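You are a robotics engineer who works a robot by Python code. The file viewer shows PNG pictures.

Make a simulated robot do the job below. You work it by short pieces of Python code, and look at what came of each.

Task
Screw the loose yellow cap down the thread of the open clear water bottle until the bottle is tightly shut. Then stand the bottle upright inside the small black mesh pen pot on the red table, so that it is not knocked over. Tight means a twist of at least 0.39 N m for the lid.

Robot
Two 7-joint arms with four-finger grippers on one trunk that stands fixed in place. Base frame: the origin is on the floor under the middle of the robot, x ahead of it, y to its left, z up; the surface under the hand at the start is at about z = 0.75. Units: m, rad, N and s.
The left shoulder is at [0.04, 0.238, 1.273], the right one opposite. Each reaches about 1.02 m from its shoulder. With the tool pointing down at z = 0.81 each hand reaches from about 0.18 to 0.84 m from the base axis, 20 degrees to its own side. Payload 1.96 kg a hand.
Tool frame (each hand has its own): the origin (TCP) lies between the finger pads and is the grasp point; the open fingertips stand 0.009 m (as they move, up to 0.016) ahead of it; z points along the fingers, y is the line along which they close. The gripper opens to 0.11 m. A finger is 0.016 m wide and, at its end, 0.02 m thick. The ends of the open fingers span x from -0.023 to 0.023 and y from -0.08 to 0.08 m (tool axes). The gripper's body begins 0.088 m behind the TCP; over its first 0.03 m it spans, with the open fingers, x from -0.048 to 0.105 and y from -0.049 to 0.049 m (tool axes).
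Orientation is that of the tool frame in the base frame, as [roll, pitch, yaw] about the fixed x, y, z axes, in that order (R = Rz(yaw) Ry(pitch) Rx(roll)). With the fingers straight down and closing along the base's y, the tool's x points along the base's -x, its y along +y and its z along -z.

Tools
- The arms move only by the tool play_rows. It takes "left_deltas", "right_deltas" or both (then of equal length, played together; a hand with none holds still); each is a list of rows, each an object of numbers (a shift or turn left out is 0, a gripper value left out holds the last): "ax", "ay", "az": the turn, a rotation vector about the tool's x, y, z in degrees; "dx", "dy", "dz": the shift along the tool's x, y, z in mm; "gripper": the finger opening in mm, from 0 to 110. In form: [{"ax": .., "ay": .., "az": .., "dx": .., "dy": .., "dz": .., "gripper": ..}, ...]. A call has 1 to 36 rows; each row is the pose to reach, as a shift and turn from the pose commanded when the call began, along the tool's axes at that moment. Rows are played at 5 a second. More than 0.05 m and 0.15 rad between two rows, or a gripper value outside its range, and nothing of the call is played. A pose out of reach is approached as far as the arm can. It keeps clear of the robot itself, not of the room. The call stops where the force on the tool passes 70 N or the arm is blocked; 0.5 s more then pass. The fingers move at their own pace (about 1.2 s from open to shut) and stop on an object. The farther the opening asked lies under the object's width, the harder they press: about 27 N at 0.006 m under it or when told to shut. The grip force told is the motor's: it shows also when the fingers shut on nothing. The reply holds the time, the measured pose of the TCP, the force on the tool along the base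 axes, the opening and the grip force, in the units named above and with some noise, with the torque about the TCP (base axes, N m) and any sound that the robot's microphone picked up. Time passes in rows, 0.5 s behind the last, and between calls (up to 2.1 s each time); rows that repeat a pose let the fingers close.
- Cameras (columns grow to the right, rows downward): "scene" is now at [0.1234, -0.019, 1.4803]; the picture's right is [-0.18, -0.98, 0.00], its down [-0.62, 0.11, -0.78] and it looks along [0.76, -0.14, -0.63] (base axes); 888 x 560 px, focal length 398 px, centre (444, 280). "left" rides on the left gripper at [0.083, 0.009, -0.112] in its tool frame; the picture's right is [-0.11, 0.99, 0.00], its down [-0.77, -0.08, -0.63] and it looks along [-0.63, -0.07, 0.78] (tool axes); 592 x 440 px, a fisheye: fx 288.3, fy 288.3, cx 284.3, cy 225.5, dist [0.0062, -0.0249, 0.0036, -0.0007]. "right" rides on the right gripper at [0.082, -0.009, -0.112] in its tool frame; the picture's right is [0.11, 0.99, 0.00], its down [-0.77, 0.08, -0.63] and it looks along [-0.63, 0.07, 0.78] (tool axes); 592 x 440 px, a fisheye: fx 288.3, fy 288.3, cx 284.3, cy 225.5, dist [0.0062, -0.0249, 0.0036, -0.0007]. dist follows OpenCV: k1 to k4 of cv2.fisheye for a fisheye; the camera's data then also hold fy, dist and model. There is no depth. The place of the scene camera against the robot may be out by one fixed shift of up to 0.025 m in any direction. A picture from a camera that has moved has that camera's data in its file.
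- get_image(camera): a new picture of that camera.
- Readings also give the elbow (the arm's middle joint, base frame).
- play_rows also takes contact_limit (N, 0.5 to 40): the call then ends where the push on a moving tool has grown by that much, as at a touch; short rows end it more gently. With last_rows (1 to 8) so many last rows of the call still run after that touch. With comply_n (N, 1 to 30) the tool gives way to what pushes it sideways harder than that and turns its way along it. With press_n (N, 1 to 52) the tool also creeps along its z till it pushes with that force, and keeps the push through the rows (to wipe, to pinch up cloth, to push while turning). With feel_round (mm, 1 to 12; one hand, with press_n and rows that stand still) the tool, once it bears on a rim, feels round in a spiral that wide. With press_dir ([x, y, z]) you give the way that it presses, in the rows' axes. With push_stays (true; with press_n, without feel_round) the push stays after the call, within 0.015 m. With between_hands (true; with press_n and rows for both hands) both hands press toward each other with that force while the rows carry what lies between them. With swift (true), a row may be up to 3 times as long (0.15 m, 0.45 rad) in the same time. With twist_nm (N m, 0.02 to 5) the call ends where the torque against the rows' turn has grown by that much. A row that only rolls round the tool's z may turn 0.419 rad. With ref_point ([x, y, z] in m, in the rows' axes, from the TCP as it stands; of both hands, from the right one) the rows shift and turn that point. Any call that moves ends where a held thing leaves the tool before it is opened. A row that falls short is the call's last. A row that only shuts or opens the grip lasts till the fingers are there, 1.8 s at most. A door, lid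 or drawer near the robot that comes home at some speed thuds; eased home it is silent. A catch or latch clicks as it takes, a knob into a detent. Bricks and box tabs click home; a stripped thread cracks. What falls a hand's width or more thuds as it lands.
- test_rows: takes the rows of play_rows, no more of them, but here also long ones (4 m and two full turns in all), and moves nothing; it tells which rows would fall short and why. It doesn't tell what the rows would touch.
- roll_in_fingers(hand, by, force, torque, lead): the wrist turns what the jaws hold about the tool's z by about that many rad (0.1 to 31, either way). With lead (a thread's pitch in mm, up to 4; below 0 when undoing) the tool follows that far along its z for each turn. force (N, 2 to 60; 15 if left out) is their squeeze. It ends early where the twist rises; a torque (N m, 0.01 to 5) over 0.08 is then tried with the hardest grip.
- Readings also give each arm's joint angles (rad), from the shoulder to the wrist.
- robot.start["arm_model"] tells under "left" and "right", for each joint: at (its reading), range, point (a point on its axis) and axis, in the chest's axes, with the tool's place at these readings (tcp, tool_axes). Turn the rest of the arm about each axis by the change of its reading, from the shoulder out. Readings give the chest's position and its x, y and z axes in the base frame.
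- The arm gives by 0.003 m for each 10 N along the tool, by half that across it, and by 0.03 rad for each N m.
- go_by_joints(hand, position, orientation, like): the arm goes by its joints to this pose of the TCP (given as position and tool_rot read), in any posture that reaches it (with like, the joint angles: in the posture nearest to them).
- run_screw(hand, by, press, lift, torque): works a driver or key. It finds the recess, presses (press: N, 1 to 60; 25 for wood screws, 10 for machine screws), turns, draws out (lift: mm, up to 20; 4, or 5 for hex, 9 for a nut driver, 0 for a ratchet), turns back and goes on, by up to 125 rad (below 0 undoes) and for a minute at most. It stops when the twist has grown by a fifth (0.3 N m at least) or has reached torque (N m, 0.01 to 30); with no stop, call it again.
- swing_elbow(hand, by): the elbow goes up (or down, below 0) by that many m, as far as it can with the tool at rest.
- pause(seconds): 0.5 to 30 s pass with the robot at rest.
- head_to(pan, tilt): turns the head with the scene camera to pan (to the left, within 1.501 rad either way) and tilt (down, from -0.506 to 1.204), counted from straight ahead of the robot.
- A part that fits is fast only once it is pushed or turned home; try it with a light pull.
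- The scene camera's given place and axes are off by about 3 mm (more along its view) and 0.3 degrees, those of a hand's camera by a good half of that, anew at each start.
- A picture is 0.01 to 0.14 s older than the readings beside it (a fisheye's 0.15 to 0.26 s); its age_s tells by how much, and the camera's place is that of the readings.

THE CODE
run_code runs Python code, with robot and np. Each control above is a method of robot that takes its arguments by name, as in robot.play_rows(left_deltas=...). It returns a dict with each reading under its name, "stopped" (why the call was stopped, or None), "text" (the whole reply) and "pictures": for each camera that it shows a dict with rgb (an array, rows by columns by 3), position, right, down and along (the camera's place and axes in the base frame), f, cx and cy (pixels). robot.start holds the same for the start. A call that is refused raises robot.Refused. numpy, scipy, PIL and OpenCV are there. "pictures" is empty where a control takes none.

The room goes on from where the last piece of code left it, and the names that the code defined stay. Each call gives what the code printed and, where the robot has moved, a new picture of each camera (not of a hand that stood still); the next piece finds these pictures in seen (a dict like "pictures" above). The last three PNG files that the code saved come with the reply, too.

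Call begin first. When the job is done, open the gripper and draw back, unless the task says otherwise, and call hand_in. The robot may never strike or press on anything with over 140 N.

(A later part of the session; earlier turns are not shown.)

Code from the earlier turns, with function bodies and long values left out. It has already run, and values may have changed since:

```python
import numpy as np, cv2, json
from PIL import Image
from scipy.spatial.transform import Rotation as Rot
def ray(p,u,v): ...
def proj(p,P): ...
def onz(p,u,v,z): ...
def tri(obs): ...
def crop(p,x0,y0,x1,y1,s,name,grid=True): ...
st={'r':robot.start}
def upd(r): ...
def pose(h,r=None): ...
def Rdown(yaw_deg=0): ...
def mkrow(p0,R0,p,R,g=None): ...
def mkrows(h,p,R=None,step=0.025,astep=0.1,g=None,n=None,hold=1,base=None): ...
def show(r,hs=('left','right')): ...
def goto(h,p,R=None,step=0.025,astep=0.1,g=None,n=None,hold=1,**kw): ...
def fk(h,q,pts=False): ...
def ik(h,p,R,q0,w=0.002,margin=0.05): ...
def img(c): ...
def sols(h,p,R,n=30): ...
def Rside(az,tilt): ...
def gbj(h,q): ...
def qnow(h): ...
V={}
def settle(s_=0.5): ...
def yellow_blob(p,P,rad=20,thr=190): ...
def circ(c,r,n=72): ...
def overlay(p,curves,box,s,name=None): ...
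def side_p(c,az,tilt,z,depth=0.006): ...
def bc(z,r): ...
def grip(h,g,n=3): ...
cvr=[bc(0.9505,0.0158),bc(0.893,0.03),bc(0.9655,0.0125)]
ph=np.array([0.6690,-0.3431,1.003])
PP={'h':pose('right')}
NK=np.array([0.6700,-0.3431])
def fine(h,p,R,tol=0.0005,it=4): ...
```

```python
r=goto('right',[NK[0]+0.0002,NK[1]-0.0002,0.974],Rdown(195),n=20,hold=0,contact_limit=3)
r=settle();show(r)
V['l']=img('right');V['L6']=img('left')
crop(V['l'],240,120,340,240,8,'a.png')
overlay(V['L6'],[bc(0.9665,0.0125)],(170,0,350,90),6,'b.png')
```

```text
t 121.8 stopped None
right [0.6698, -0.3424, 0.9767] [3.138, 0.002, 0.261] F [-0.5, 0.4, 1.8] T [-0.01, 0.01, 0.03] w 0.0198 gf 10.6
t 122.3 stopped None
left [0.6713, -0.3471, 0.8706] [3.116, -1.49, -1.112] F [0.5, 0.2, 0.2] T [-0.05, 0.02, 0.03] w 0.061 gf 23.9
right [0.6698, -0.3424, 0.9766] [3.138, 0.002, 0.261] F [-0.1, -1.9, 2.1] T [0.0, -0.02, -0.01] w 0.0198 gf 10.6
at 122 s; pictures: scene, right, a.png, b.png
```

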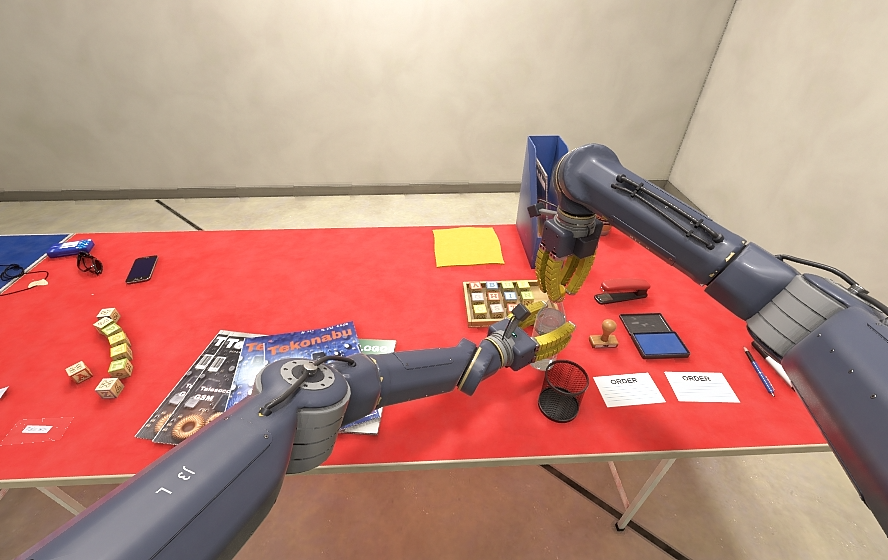

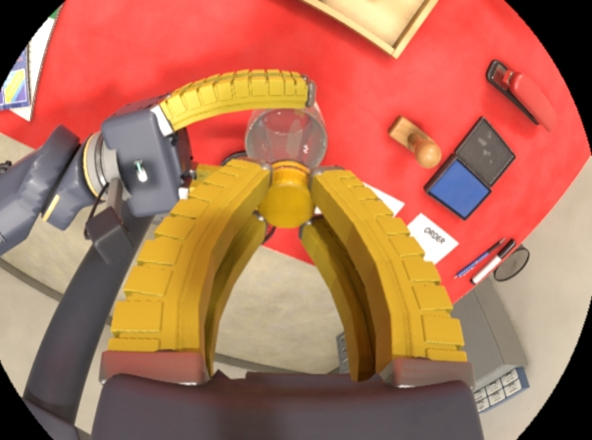

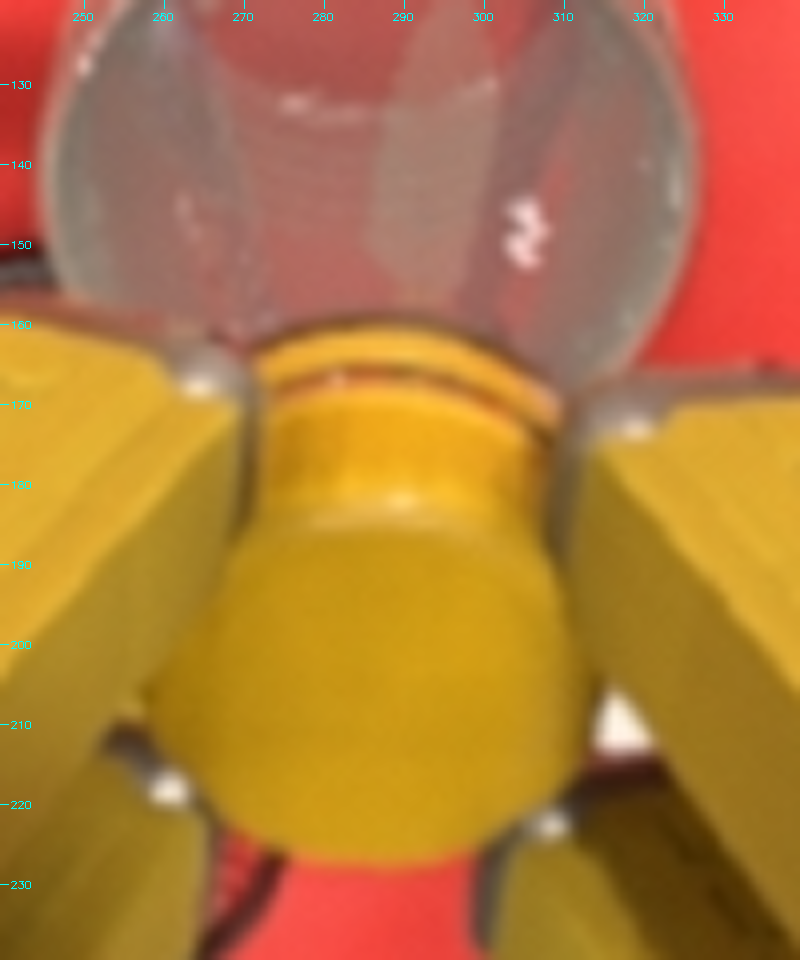

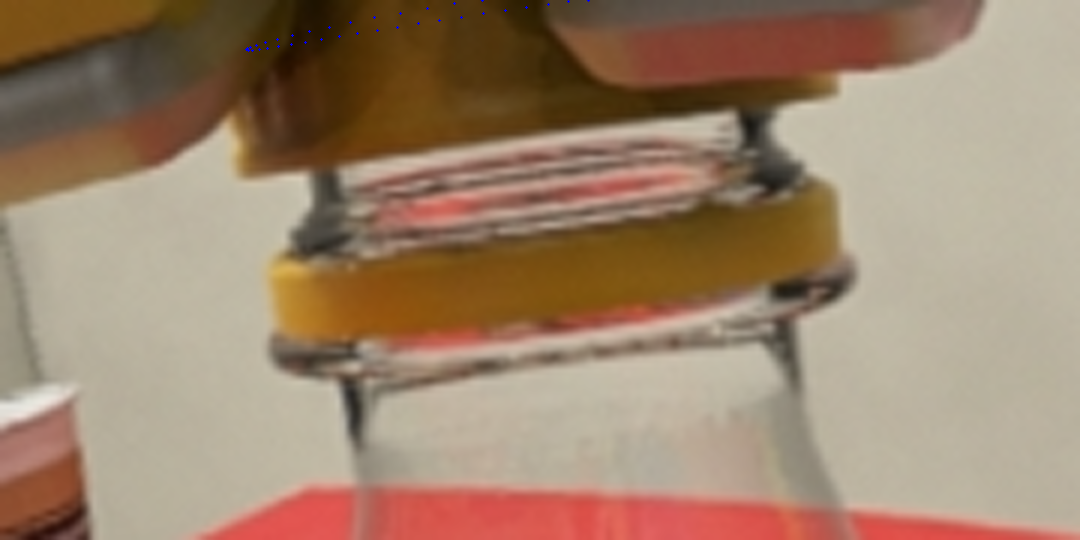

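```python
r=grip('right',13.5,2)
def turn(deg,step=10,press=5,tw=0.25,hold=1):
    n=int(round(abs(deg)/step));rows=[{'az':float(deg*(i+1)/n)} for i in range(n)];rows+=[dict(rows[-1])]*hold
    kw={}
    if press: kw['press_n']=press
    if tw: kw['twist_nm']=tw
    r=upd(robot.play_rows(right_deltas=rows,**kw));show(r);print('q7',r['right_joint angles'][6]);return r
r=turn(100)
print(r['text'])
V['L7']=img('left');crop(V['L7'],170,0,350,90,6,'b.png')
```

```text
t 123.6 stopped None
right [0.6698, -0.3426, 0.9769] [3.136, -0.002, 0.258] F [-0.2, -1.3, 2.5] T [0.0, -0.06, 0.01] w 0.0186 gf 16.9
t 126.1 stopped None
left [0.6714, -0.3472, 0.8705] [3.103, -1.487, -1.101] F [2.9, -1.0, -0.3] T [0.02, 0.07, -0.09] w 0.061 gf 24.6
right [0.6699, -0.3416, 0.975] [3.139, -0.003, -1.486] F [-1.8, -1.1, 4.4] T [-0.04, -0.06, 0.01] w 0.0192 gf 18.5
q7 -0.354
time: 126.1
left_position: [0.6714, -0.3472, 0.8705]
left_tool_rot: [3.103, -1.487, -1.101]
left_ft_force: [2.9, -1.0, -0.3]
left_torque: [0.02, 0.07, -0.09]
left_gripper_width: 0.061
left_grasp_force: 24.6
left_joint angles: [1.096, -0.243, -1.993, 0.712, -1.67, -0.524, 0.248]
left_elbow: [0.4115, 0.1025, 1.0675]
right_position: [0.6699, -0.3416, 0.975]
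right_tool_rot: [3.139, -0.003, -1.486]
right_ft_force: [-1.8, -1.1, 4.4]
right_torque: [-0.04, -0.06, 0.01]
right_gripper_width: 0.0192
right_grasp_force: 18.5
right_joint angles: [1.279, 0.749, -1.258, 1.415, 2.021, -2.026, -0.354]
right_elbow: [0.3755, -0.5149, 1.1845]
right joints allow a turn about the tool's z of: [3.491, -2.967]
chest position: [-0.0003, -0.0005, 1.2734]
chest axes: [[1.0, 0.0, 0.0], [0.0, 1.0, 0.0], [0.0, 0.0, 1.0]]
head pan, tilt: [-0.182, 0.681]
at 126 s; pictures: scene, right, b.png
```

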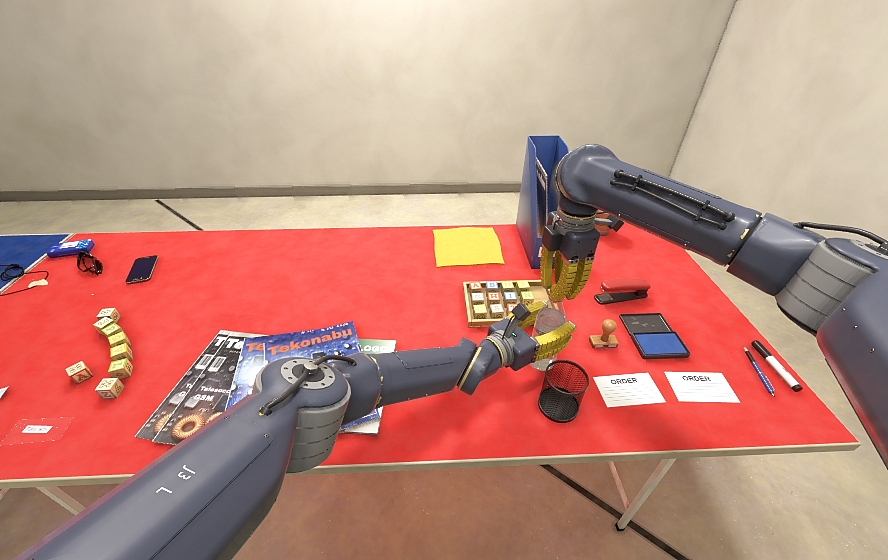

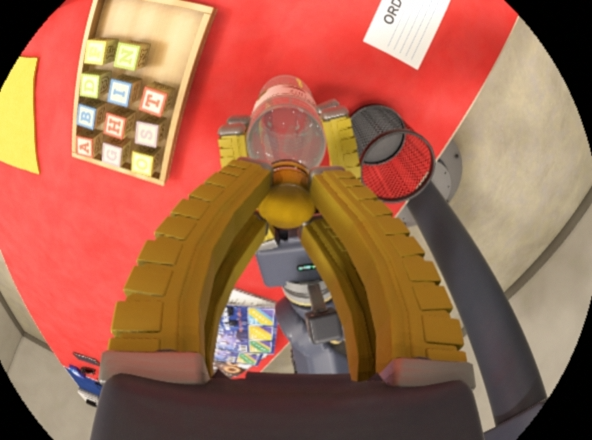

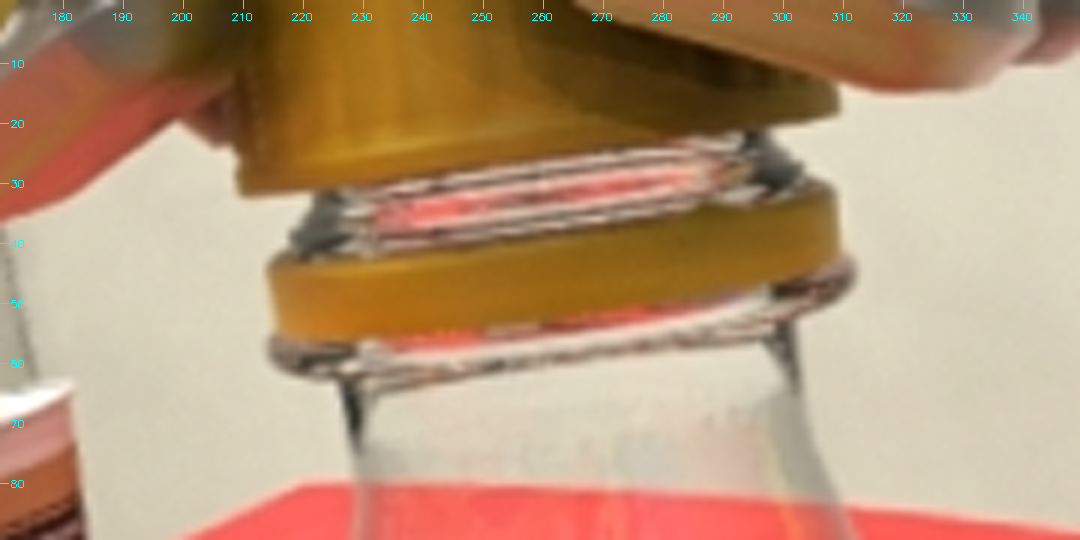

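```python
r=turn(170)
V['L8']=img('left');crop(V['L8'],170,0,350,90,6,'b.png')
```

```text
t 130.0 stopped stopped in row 18 (right hand): the torque grew by the amount asked; the commanded pose is now the measured one
left [0.6731, -0.3478, 0.8705] [3.137, -1.486, -1.132] F [2.0, 0.8, 0.7] T [0.18, -0.13, 0.29] w 0.0601 gf 22.7
right [0.6695, -0.3414, 0.9721] [-3.14, 0.001, 2.076] F [0.1, -0.5, 0.4] T [0.01, -0.01, -0.34] w 0.0188 gf 17.1
q7 2.248
at 130 s; pictures: scene, right, b.png
```

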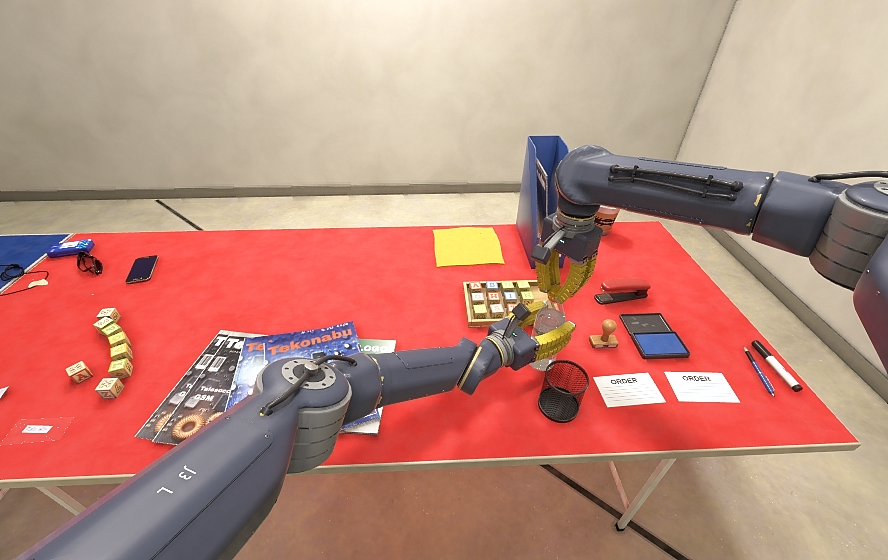

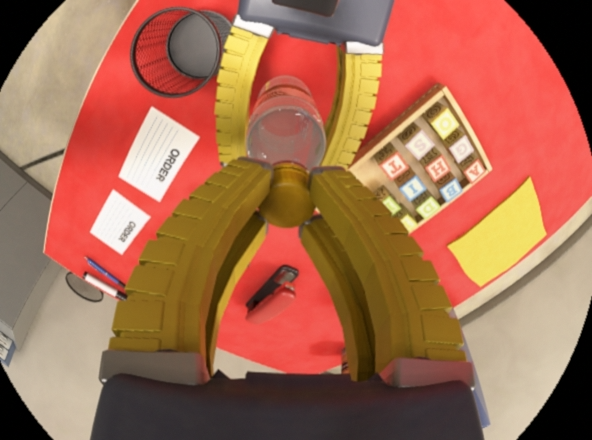

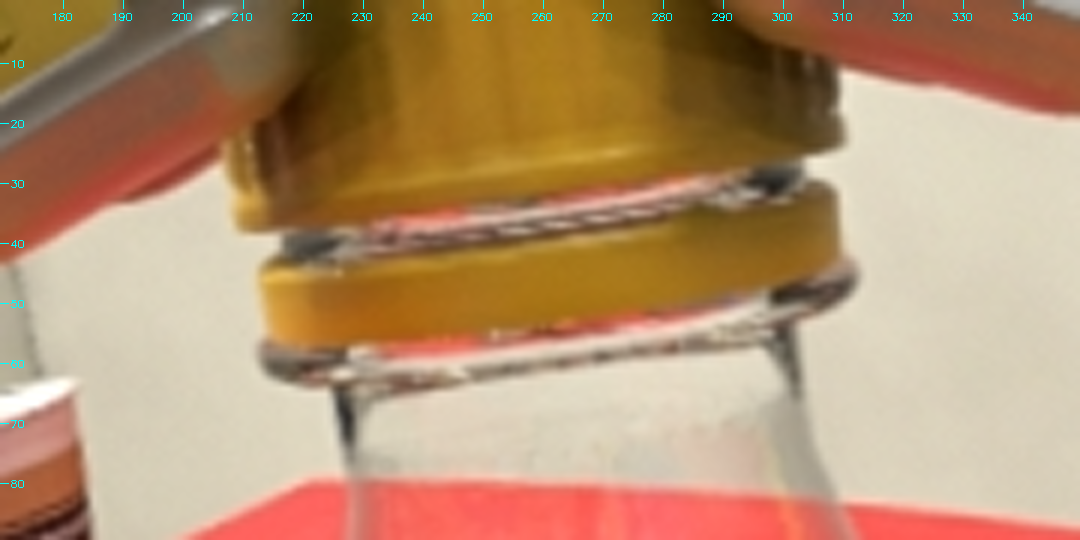

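```python
Image.fromarray(np.hstack([V[k]['rgb'][0:380,170:400] for k in ('L5','L7','L8')])).resize((1380,760),Image.LANCZOS).save('a.png')
def yawof(r): return np.degrees(r['right_tool_rot'][2])
def nudge(d,hold=3,dz=0):
    r=upd(robot.play_rows(right_deltas=[{'az':float(d),'dz':float(dz)}]*hold))
    print('yaw %.1f'%yawof(r),'z',r['right_position'][2],'Tr',r['right_torque'],'Tl',r['left_torque'],'Fr',r['right_ft_force'],'gf',r['right_grasp_force'],r['left_grasp_force'],r['stopped'], [l for l in r['text'].split('\n') if 'sound' in l or 'heard' in l]);return r
r=settle();show(r)
for i in range(3): r=nudge(1.5)
```

```text
t 130.5 stopped None
left [0.6731, -0.3478, 0.8704] [3.141, -1.485, -1.137] F [1.5, -0.9, 2.2] T [0.14, -0.06, 0.34] w 0.0601 gf 22.3
right [0.6695, -0.3416, 0.9721] [3.141, 0.005, 2.082] F [-0.3, -1.1, 0.3] T [0.0, -0.02, -0.37] w 0.0179 gf 16.7
yaw 118.6 z 0.9721 Tr [0.01, -0.01, -0.15] Tl [0.14, -0.09, 0.1] Fr [-2.9, 0.0, -0.6] gf 16.3 22.9 None []
yaw 117.2 z 0.9721 Tr [-0.06, 0.02, 0.17] Tl [0.12, -0.04, -0.17] Fr [-2.0, 1.8, 0.5] gf 16.6 22.6 None []
yaw 116.3 z 0.9722 Tr [0.0, 0.01, 0.37] Tl [0.02, 0.08, -0.41] Fr [-2.5, 1.5, 1.2] gf 16.0 22.6 None []
at 133 s; pictures: scene, left, a.png
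```

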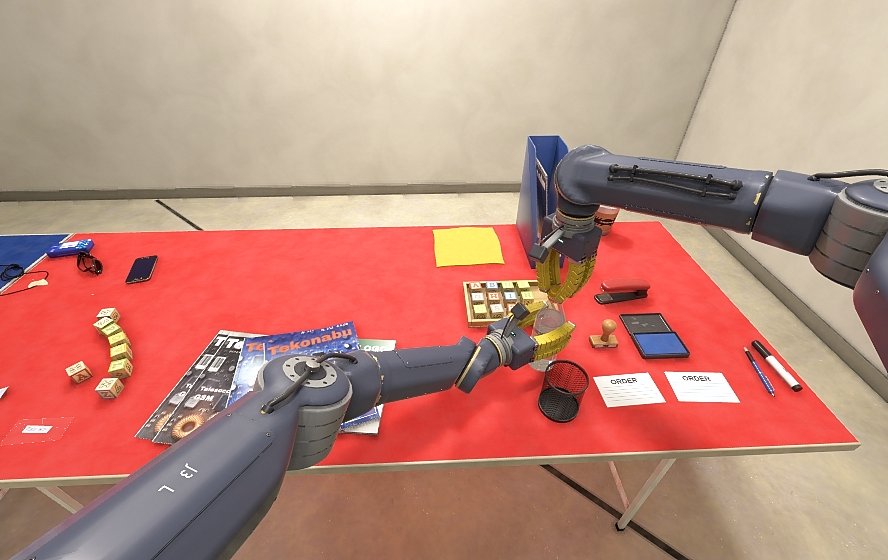

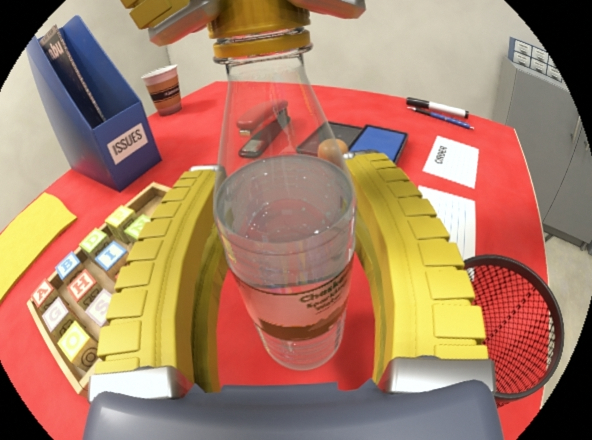

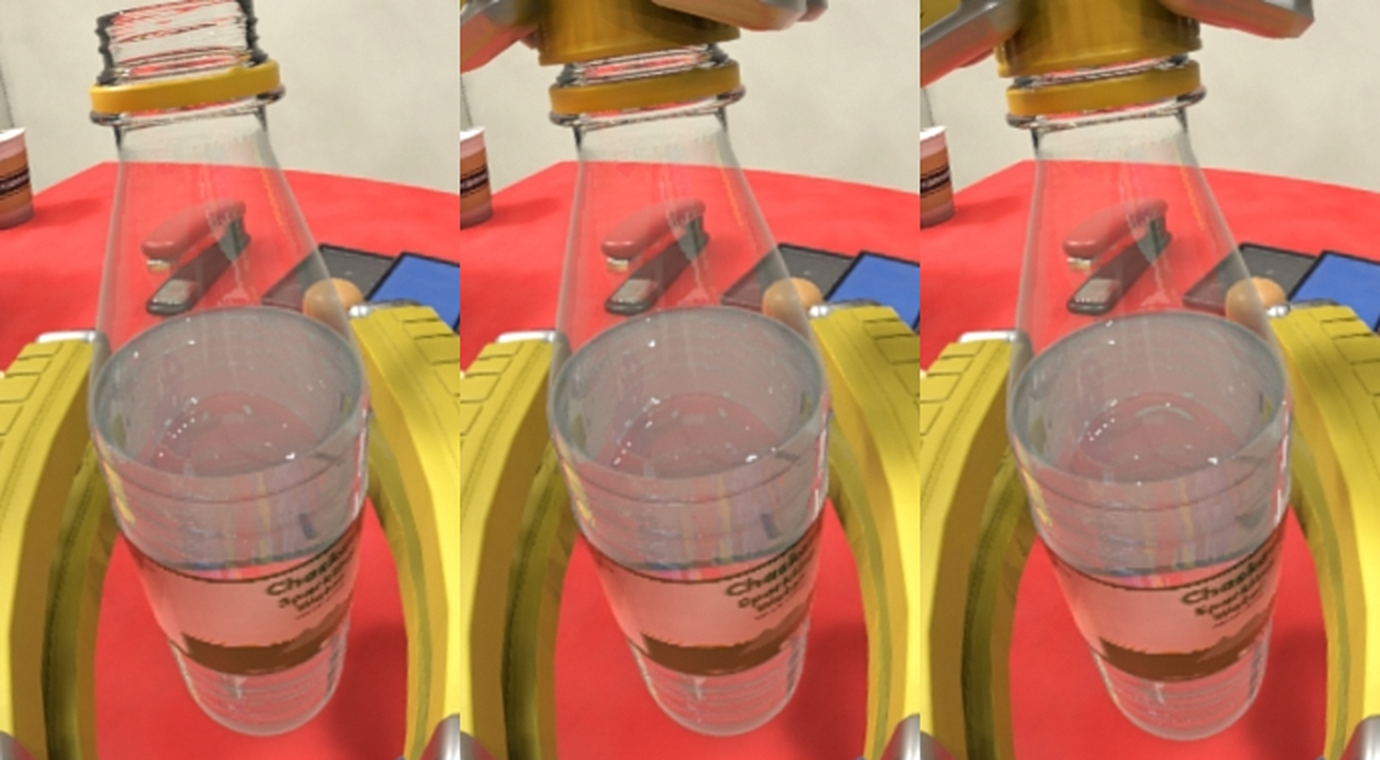

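```python
r=upd(robot.play_rows(right_deltas=[{'gripper':9}]*2,left_deltas=[{'gripper':49}]*2));show(r)
for i in range(10):
    r=nudge(0.8,hold=4)
    tq=0.5*(r['right_torque'][2]-r['left_torque'][2])
    if tq>0.58: break
r=settle(1.0);show(r)
V['L9']=img('left');crop(V['L9'],170,0,350,90,6,'b.png')
```

```text
t 133.2 stopped None
left [0.6712, -0.3473, 0.8707] [3.08, -1.484, -1.093] F [3.1, -1.2, 0.1] T [0.08, 0.1, -0.32] w 0.0601 gf 22.6
right [0.669, -0.3413, 0.9723] [-3.134, 0.0, 2.027] F [-2.2, 0.7, 1.0] T [0.02, 0.02, 0.29] w 0.0178 gf 27.2
yaw 115.5 z 0.9724 Tr [0.05, 0.04, 0.41] Tl [0.05, 0.1, -0.46] Fr [-3.3, 0.2, 0.8] gf 28.1 22.7 None []
yaw 114.8 z 0.9724 Tr [0.05, 0.05, 0.42] Tl [0.07, 0.07, -0.51] Fr [-3.0, 0.8, 0.8] gf 28.0 22.8 None []
yaw 114.1 z 0.9732 Tr [-0.03, 0.1, 0.48] Tl [0.03, 0.0, -0.54] Fr [-3.0, 1.9, 2.7] gf 27.9 23.1 None []
yaw 113.6 z 0.9733 Tr [0.04, 0.06, 0.47] Tl [0.0, 0.02, -0.51] Fr [-3.0, 1.6, 1.6] gf 28.0 23.6 None []
yaw 112.6 z 0.9733 Tr [0.04, 0.04, 0.46] Tl [0.07, -0.01, -0.5] Fr [-3.4, 1.6, 0.3] gf 27.3 23.0 None []
yaw 111.9 z 0.9734 Tr [0.0, 0.06, 0.53] Tl [0.04, 0.05, -0.53] Fr [-2.4, 1.1, 1.1] gf 28.2 22.7 None []
yaw 111.0 z 0.9734 Tr [-0.01, 0.0, 0.52] Tl [0.03, 0.05, -0.55] Fr [-3.2, 0.7, 0.2] gf 28.3 23.2 None []
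yaw 110.1 z 0.9734 Tr [0.01, 0.05, 0.56] Tl [0.05, 0.09, -0.59] Fr [-4.1, 0.4, 0.4] gf 28.6 23.3 None []
yaw 109.5 z 0.9734 Tr [0.02, 0.0, 0.55] Tl [0.0, 0.01, -0.58] Fr [-2.2, 0.4, -0.2] gf 28.6 24.0 None []
yaw 108.4 z 0.9734 Tr [-0.01, 0.02, 0.57] Tl [-0.03, 0.1, -0.61] Fr [-3.2, 0.4, 2.3] gf 28.6 22.8 None []
t 143.3 stopped None
left [0.6697, -0.3457, 0.8707] [3.034, -1.487, -1.058] F [4.9, -1.2, -0.5] T [-0.04, 0.1, -0.64] w 0.0601 gf 23.7
right [0.6699, -0.3408, 0.9734] [-3.135, 0.0, 1.893] F [-3.2, 0.1, 2.0] T [0.0, 0.07, 0.59] w 0.0166 gf 28.7
at 143 s; pictures: scene, right, b.png
```

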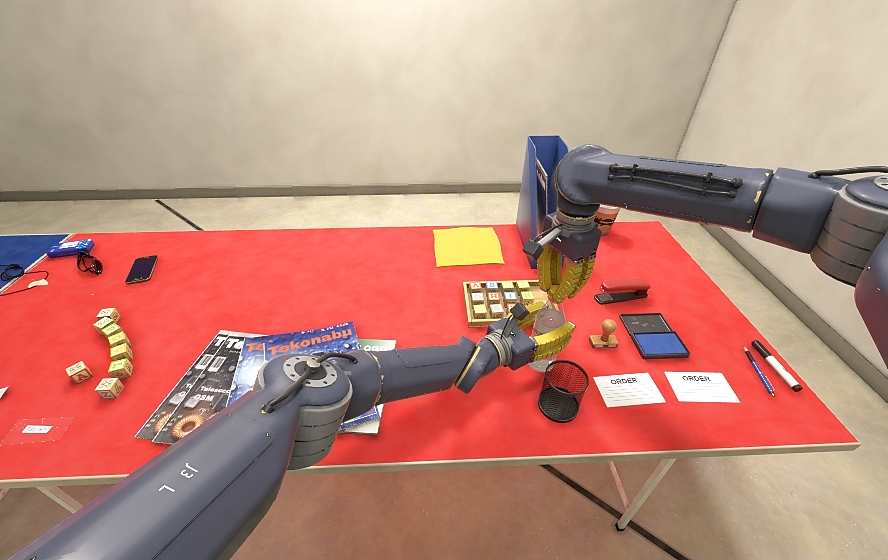

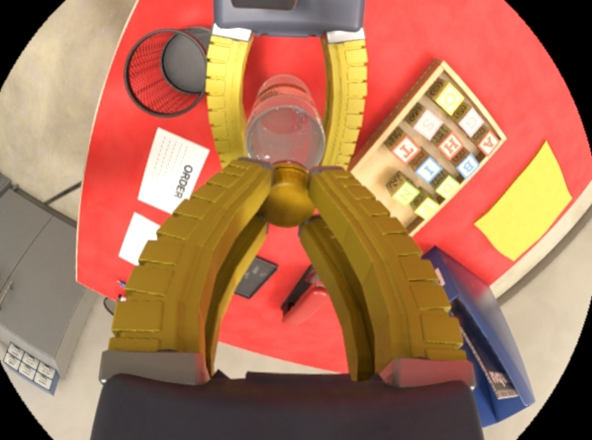

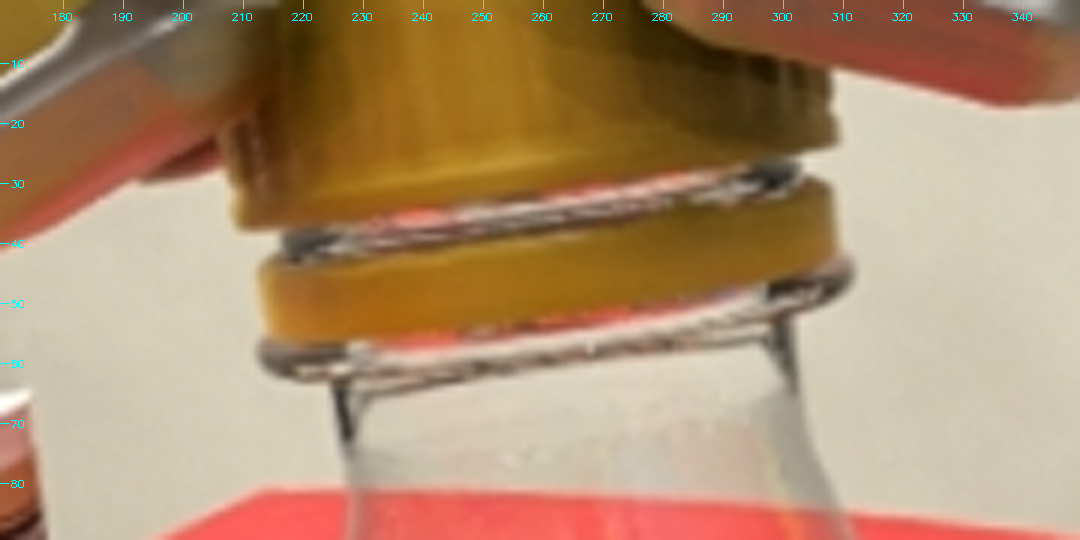

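```python
r=nudge(-2.0,hold=3)
r=grip('right',60,3)
p,R=pose('right')
r=goto('right',p+[0,0,0.04],R,step=0.012,hold=2);r=settle();show(r)
V['m']=img('right');V['L10']=img('left')
crop(V['m'],240,120,340,220,8,'a.png');crop(V['L10'],170,0,350,90,6,'b.png')
```

```text
yaw 109.8 z 0.9734 Tr [-0.01, 0.06, 0.22] Tl [0.04, 0.21, -0.24] Fr [-2.0, 0.6, 2.7] gf 27.9 22.3 None []
t 145.4 stopped None
right [0.6704, -0.3402, 0.9724] [-3.137, 0.005, 1.899] F [-0.4, 0.4, -0.2] T [0.01, 0.01, -0.03] w 0.0616 gf 3.3
t 147.0 stopped None
right [0.6686, -0.3411, 1.0128] [-3.137, 0.003, 1.899] F [0.2, 0.5, 0.0] T [0.0, 0.03, -0.01] w 0.0616 gf 3.1
t 147.5 stopped None
left [0.6712, -0.3482, 0.8727] [3.063, -1.489, -1.068] F [-1.1, -0.4, -0.5] T [0.0, 0.09, 0.01] w 0.0601 gf 22.5
right [0.6686, -0.3413, 1.0128] [-3.137, 0.003, 1.899] F [0.9, 0.5, -0.5] T [0.0, -0.01, -0.03] w 0.0616 gf 2.2
at 148 s; pictures: scene, right, a.png, b.png
```

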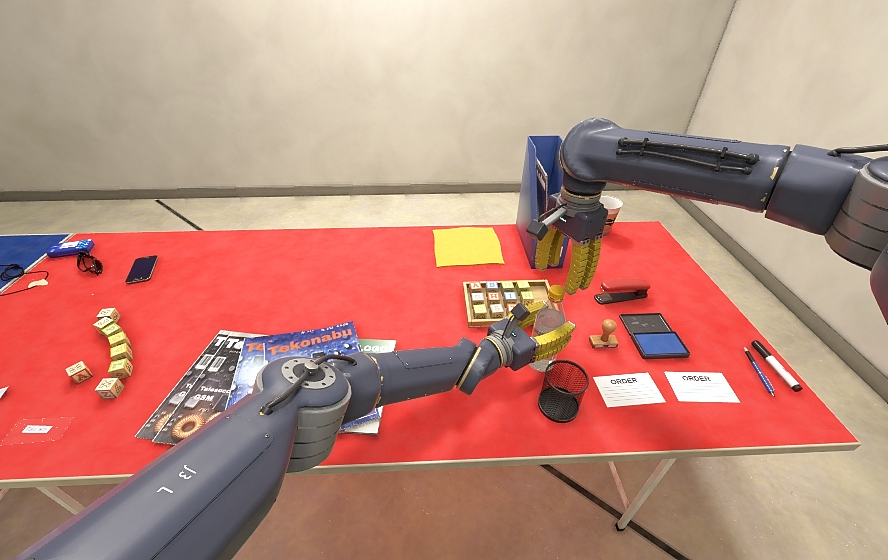

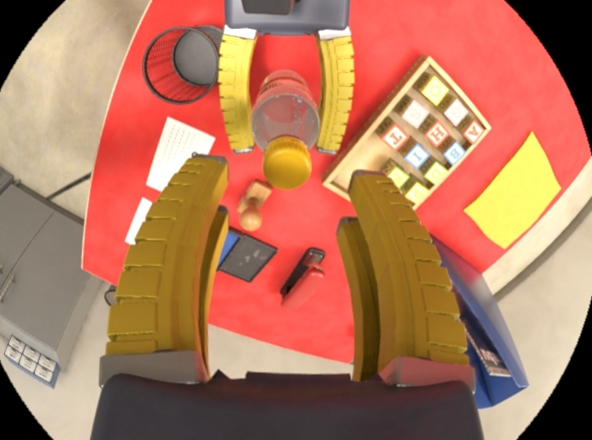

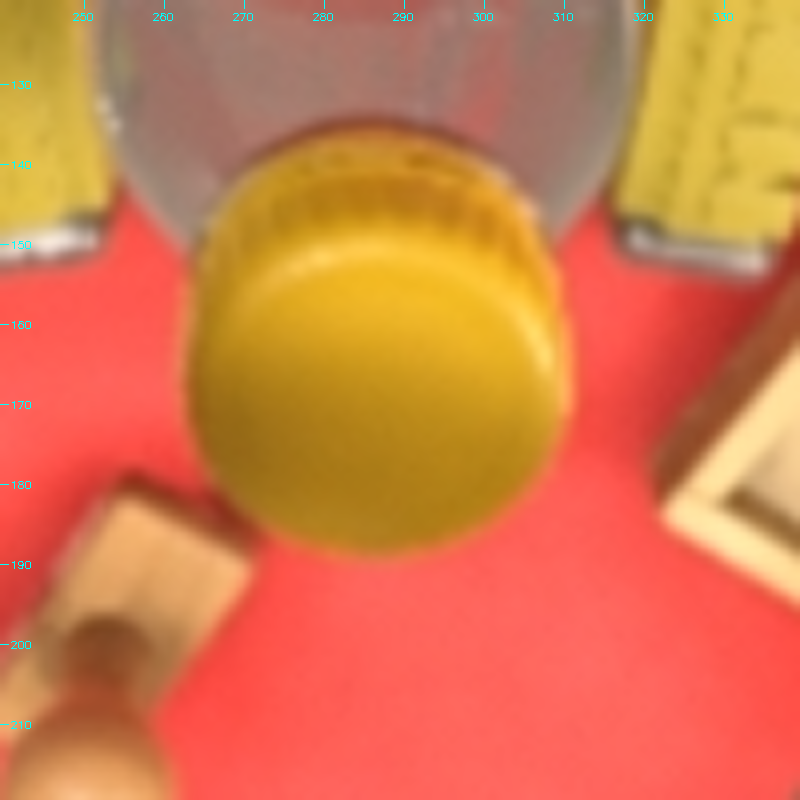

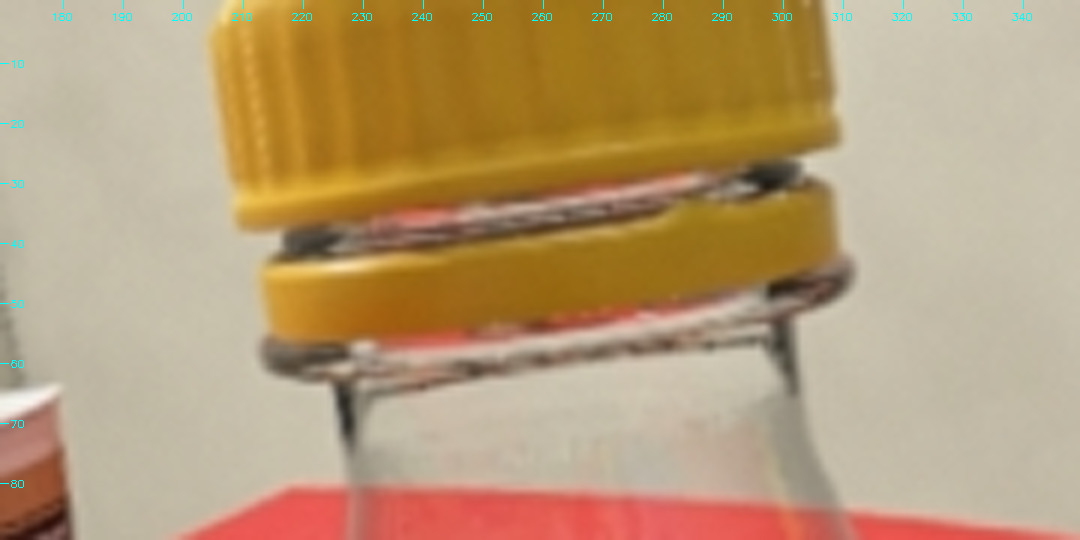

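```python
r=goto('right',[0.66,-0.345,1.05],Rdown(-50),g=100)
r=goto('right',[0.552,-0.345,1.04],Rdown(0),hold=3);settle();V['p0']=img('right')
r=goto('right',[0.552,-0.345,1.04],Rdown(90),astep=0.14,hold=3);settle();V['p1']=img('right')
r=goto('right',[0.552,-0.345,1.04],Rdown(180),astep=0.14,hold=3);settle();V['p2']=img('right')
POT=np.array([0.5515,-0.335,0.843])
cvp=[(circ(POT,0.0415,90),(0,255,0)),(circ([POT[0],POT[1],0.752],0.041,90),(0,255,255))]
Image.fromarray(np.hstack([overlay(V[k],cvp,(230,50,350,190),4.5) for k in ('p0','p1','p2')])).save('a.png')
```

```text
t 148.9 stopped None
right [0.6618, -0.3447, 1.0507] [3.14, 0.005, 2.277] F [-0.4, 0.3, -0.3] T [0.0, 0.0, -0.02] w 0.1008 gf 0.7
t 152.0 stopped None
right [0.5536, -0.3454, 1.0399] [3.138, 0.0, 3.14] F [0.4, -0.2, 0.3] T [-0.02, 0.0, 0.0] w 0.1008 gf 0.6
t 156.2 stopped None
right [0.5497, -0.3438, 1.0403] [3.138, 0.002, -1.574] F [0.6, 0.3, -0.1] T [-0.03, 0.0, -0.01] w 0.1008 gf 0.5
t 160.5 stopped None
right [0.5517, -0.3461, 1.04] [3.141, 0.0, -0.001] F [-0.3, -0.2, -0.2] T [-0.02, -0.01, -0.03] w 0.1008 gf 0.8
at 161 s; pictures: scene, right, a.png
```

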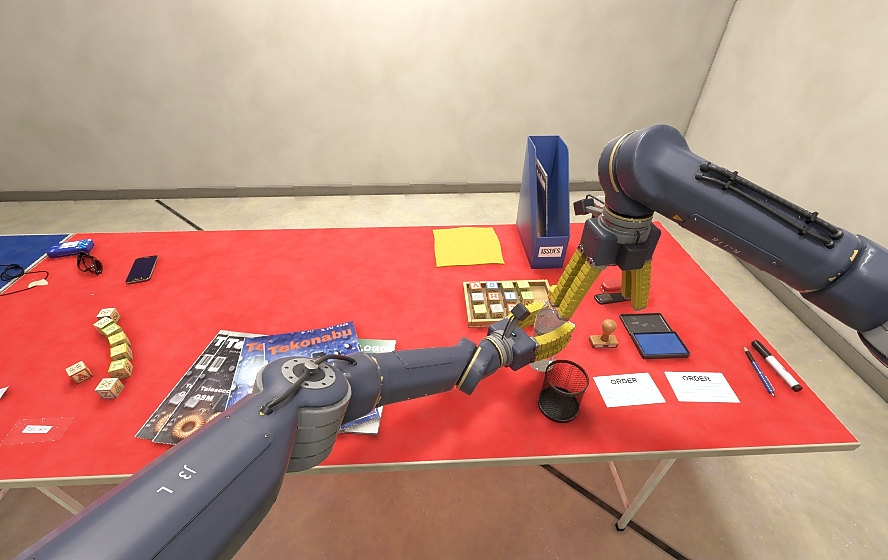

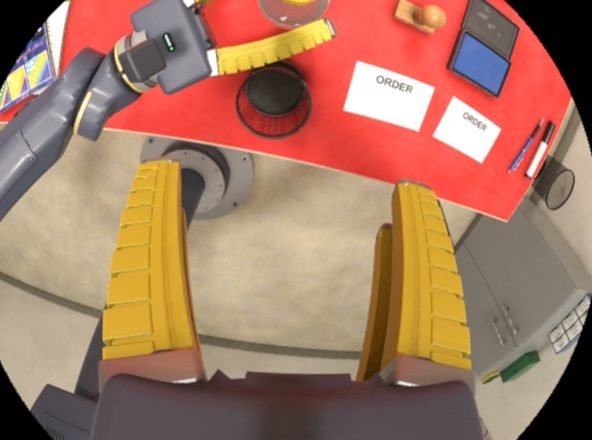

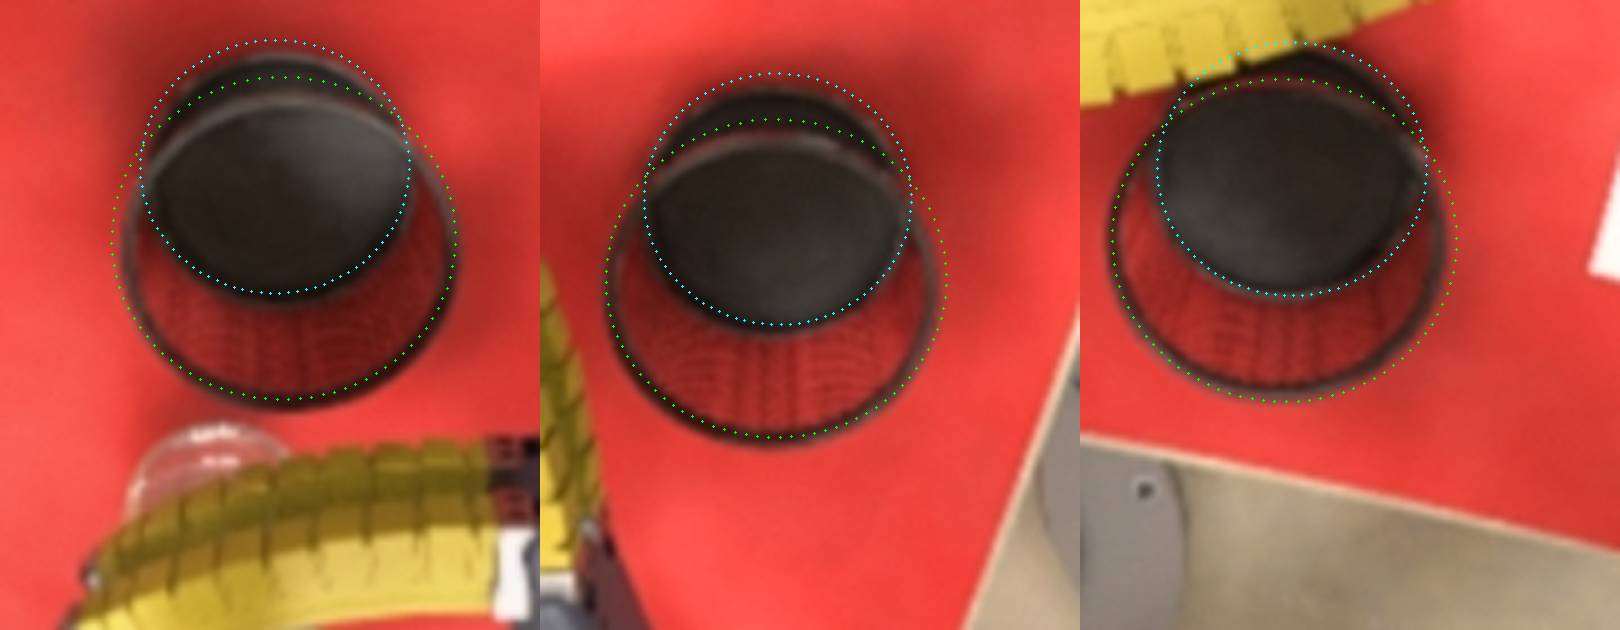

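```python
POT=np.array([0.5527,-0.3333,0.842])
r=goto('right',[0.56,-0.50,1.04],Rdown(90),astep=0.14,hold=1)
r=goto('right',[0.56,-0.50,0.97],Rdown(90),hold=2)
r=settle();show(r)
pL,RL=pose('left')
V['L11']=img('left')
r=goto('left',pL+[0,0,0.025],RL,step=0.006,hold=3);r=settle(1.0);show(r,['left']);print(qnow('left'))
V['L12']=img('left');V['q']=img('right')
Image.fromarray(np.hstack([V[k]['rgb'][0:400,170:400] for k in ('L5','L11','L12')])).resize((1380,800),Image.LANCZOS).save('a.png')
```

```text
t 164.7 stopped None
right [0.5592, -0.5004, 1.038] [3.141, 0.001, -1.567] F [-0.2, 0.5, 0.2] T [0.02, -0.03, 0.02] w 0.1008 gf 0.4
t 166.1 stopped None
right [0.5616, -0.4977, 0.9713] [3.141, 0.001, -1.567] F [-0.2, 0.3, 0.8] T [0.04, 0.01, -0.01] w 0.1008 gf 0.4
t 166.6 stopped None
left [0.6712, -0.3482, 0.8727] [3.082, -1.489, -1.088] F [-1.0, 0.4, -0.2] T [0.07, 0.02, 0.01] w 0.0601 gf 22.3
right [0.5617, -0.4976, 0.971] [3.141, 0.001, -1.567] F [0.1, -0.3, 0.2] T [0.01, 0.01, 0.04] w 0.1008 gf 0.9
t 168.5 stopped None
left [0.672, -0.3469, 0.8955] [3.079, -1.49, -1.083] F [0.1, 0.1, -4.6] T [-0.01, -0.03, -0.01] w 0.0601 gf 22.2
t 169.5 stopped None
left [0.6721, -0.3467, 0.8954] [3.079, -1.49, -1.085] F [-0.1, -0.5, -4.8] T [-0.02, -0.03, 0.0] w 0.0601 gf 22.1
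[ 1.129 -0.201 -1.941  0.819 -1.627 -0.469  0.143]
at 170 s; pictures: scene, right, left, a.png
```

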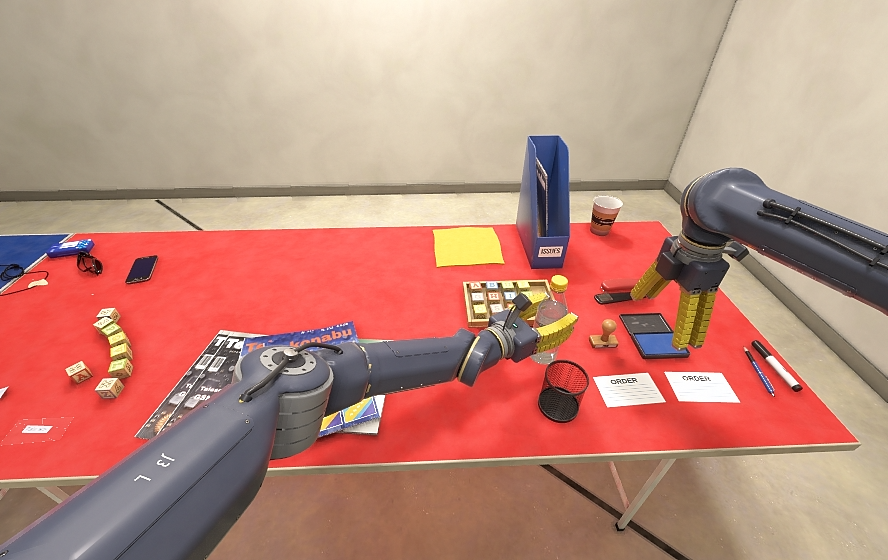

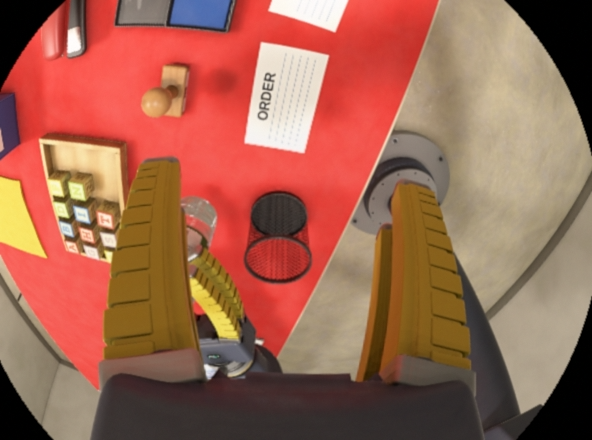

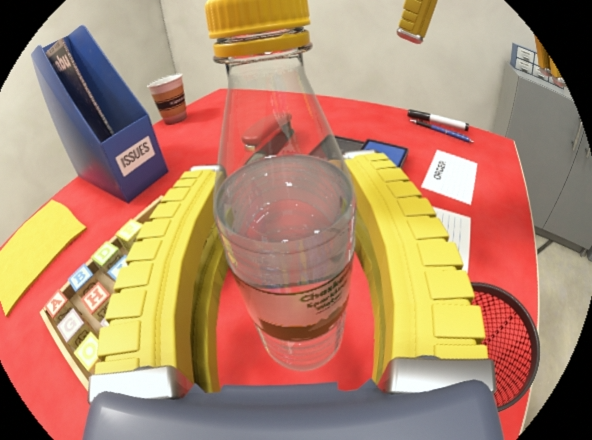

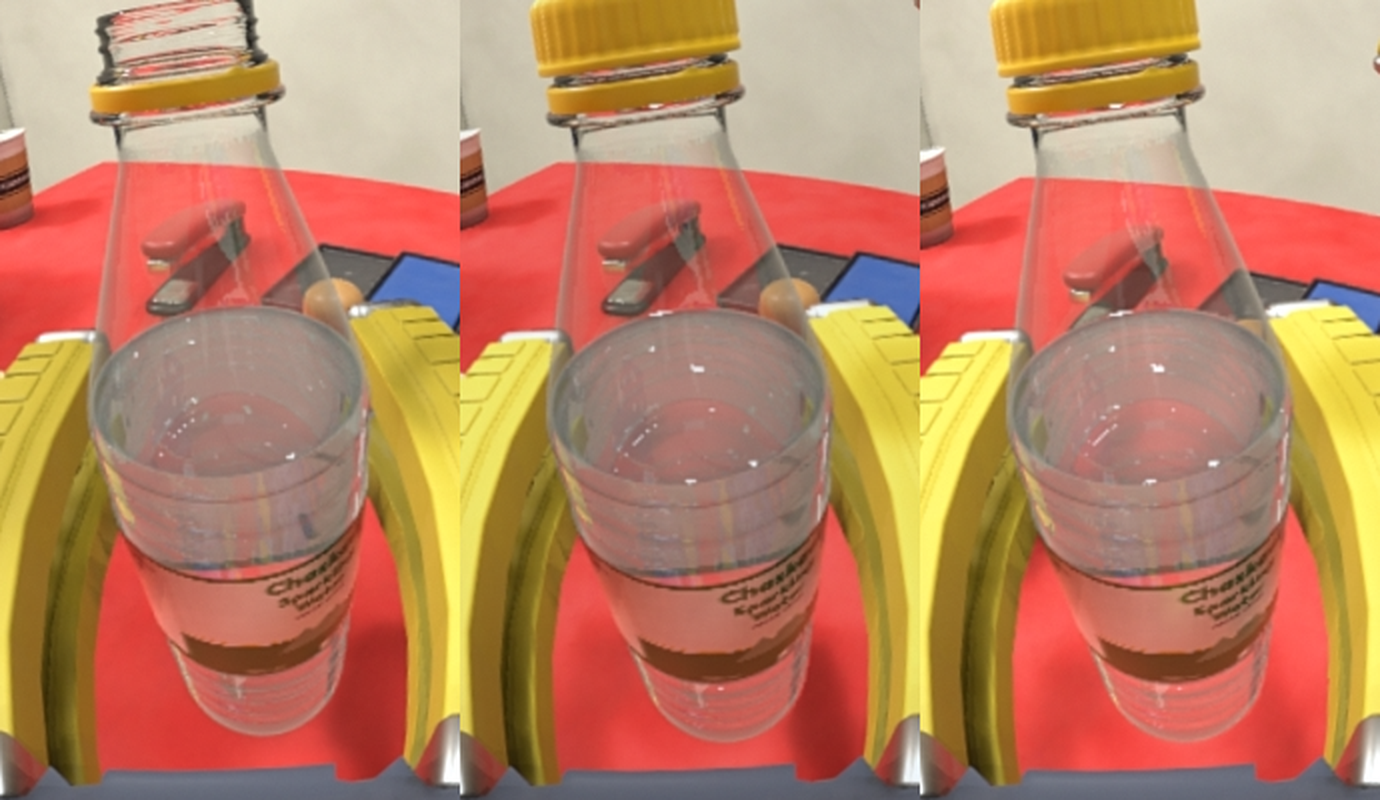

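```python
dirh=np.array([RL[0,2],RL[1,2],0]);dirh/=np.linalg.norm(dirh)
r=goto('left',[pL[0],pL[1],0.992],RL,step=0.012,hold=2);print(qnow('left'))
tgt=np.array([POT[0],POT[1],0.992])+dirh*0.0055
rows=mkrows('left',tgt,RL,step=0.012);print(robot.test_rows(left_deltas=rows)['text'])
r=goto('left',tgt,RL,step=0.012,hold=3);r=settle();show(r,['left']);print(qnow('left'),tgt)
V['L13']=img('left');V['r']=img('right');S6=img('scene')
crop(V['r'],200,170,360,380,4.5,'a.png');crop(V['L13'],200,240,400,400,5,'b.png');crop(S6,500,230,640,430,4.5,'c.png')
```

```text
t 172.2 stopped None
left [0.6713, -0.3493, 0.9938] [3.076, -1.487, -1.081] F [-0.1, -0.9, -4.6] T [-0.05, -0.02, -0.01] w 0.0601 gf 22.3
[ 1.218 -0.105 -1.758  1.087 -1.237 -0.271 -0.424]
every row is in reach
t 175.5 stopped None
left [0.555, -0.3372, 0.991] [3.076, -1.487, -1.081] F [0.2, 0.4, -5.2] T [0.01, 0.01, -0.03] w 0.06 gf 22.8
t 176.0 stopped None
left [0.5551, -0.3372, 0.991] [3.078, -1.487, -1.083] F [0.7, -0.7, -4.6] T [0.01, -0.02, -0.01] w 0.06 gf 22.4
[ 1.292 -0.042 -1.948  1.522 -0.541 -0.675 -0.84 ] [ 0.55495776 -0.33831523  0.992     ]
at 176 s; pictures: scene, left, a.png, b.png, c.png
```

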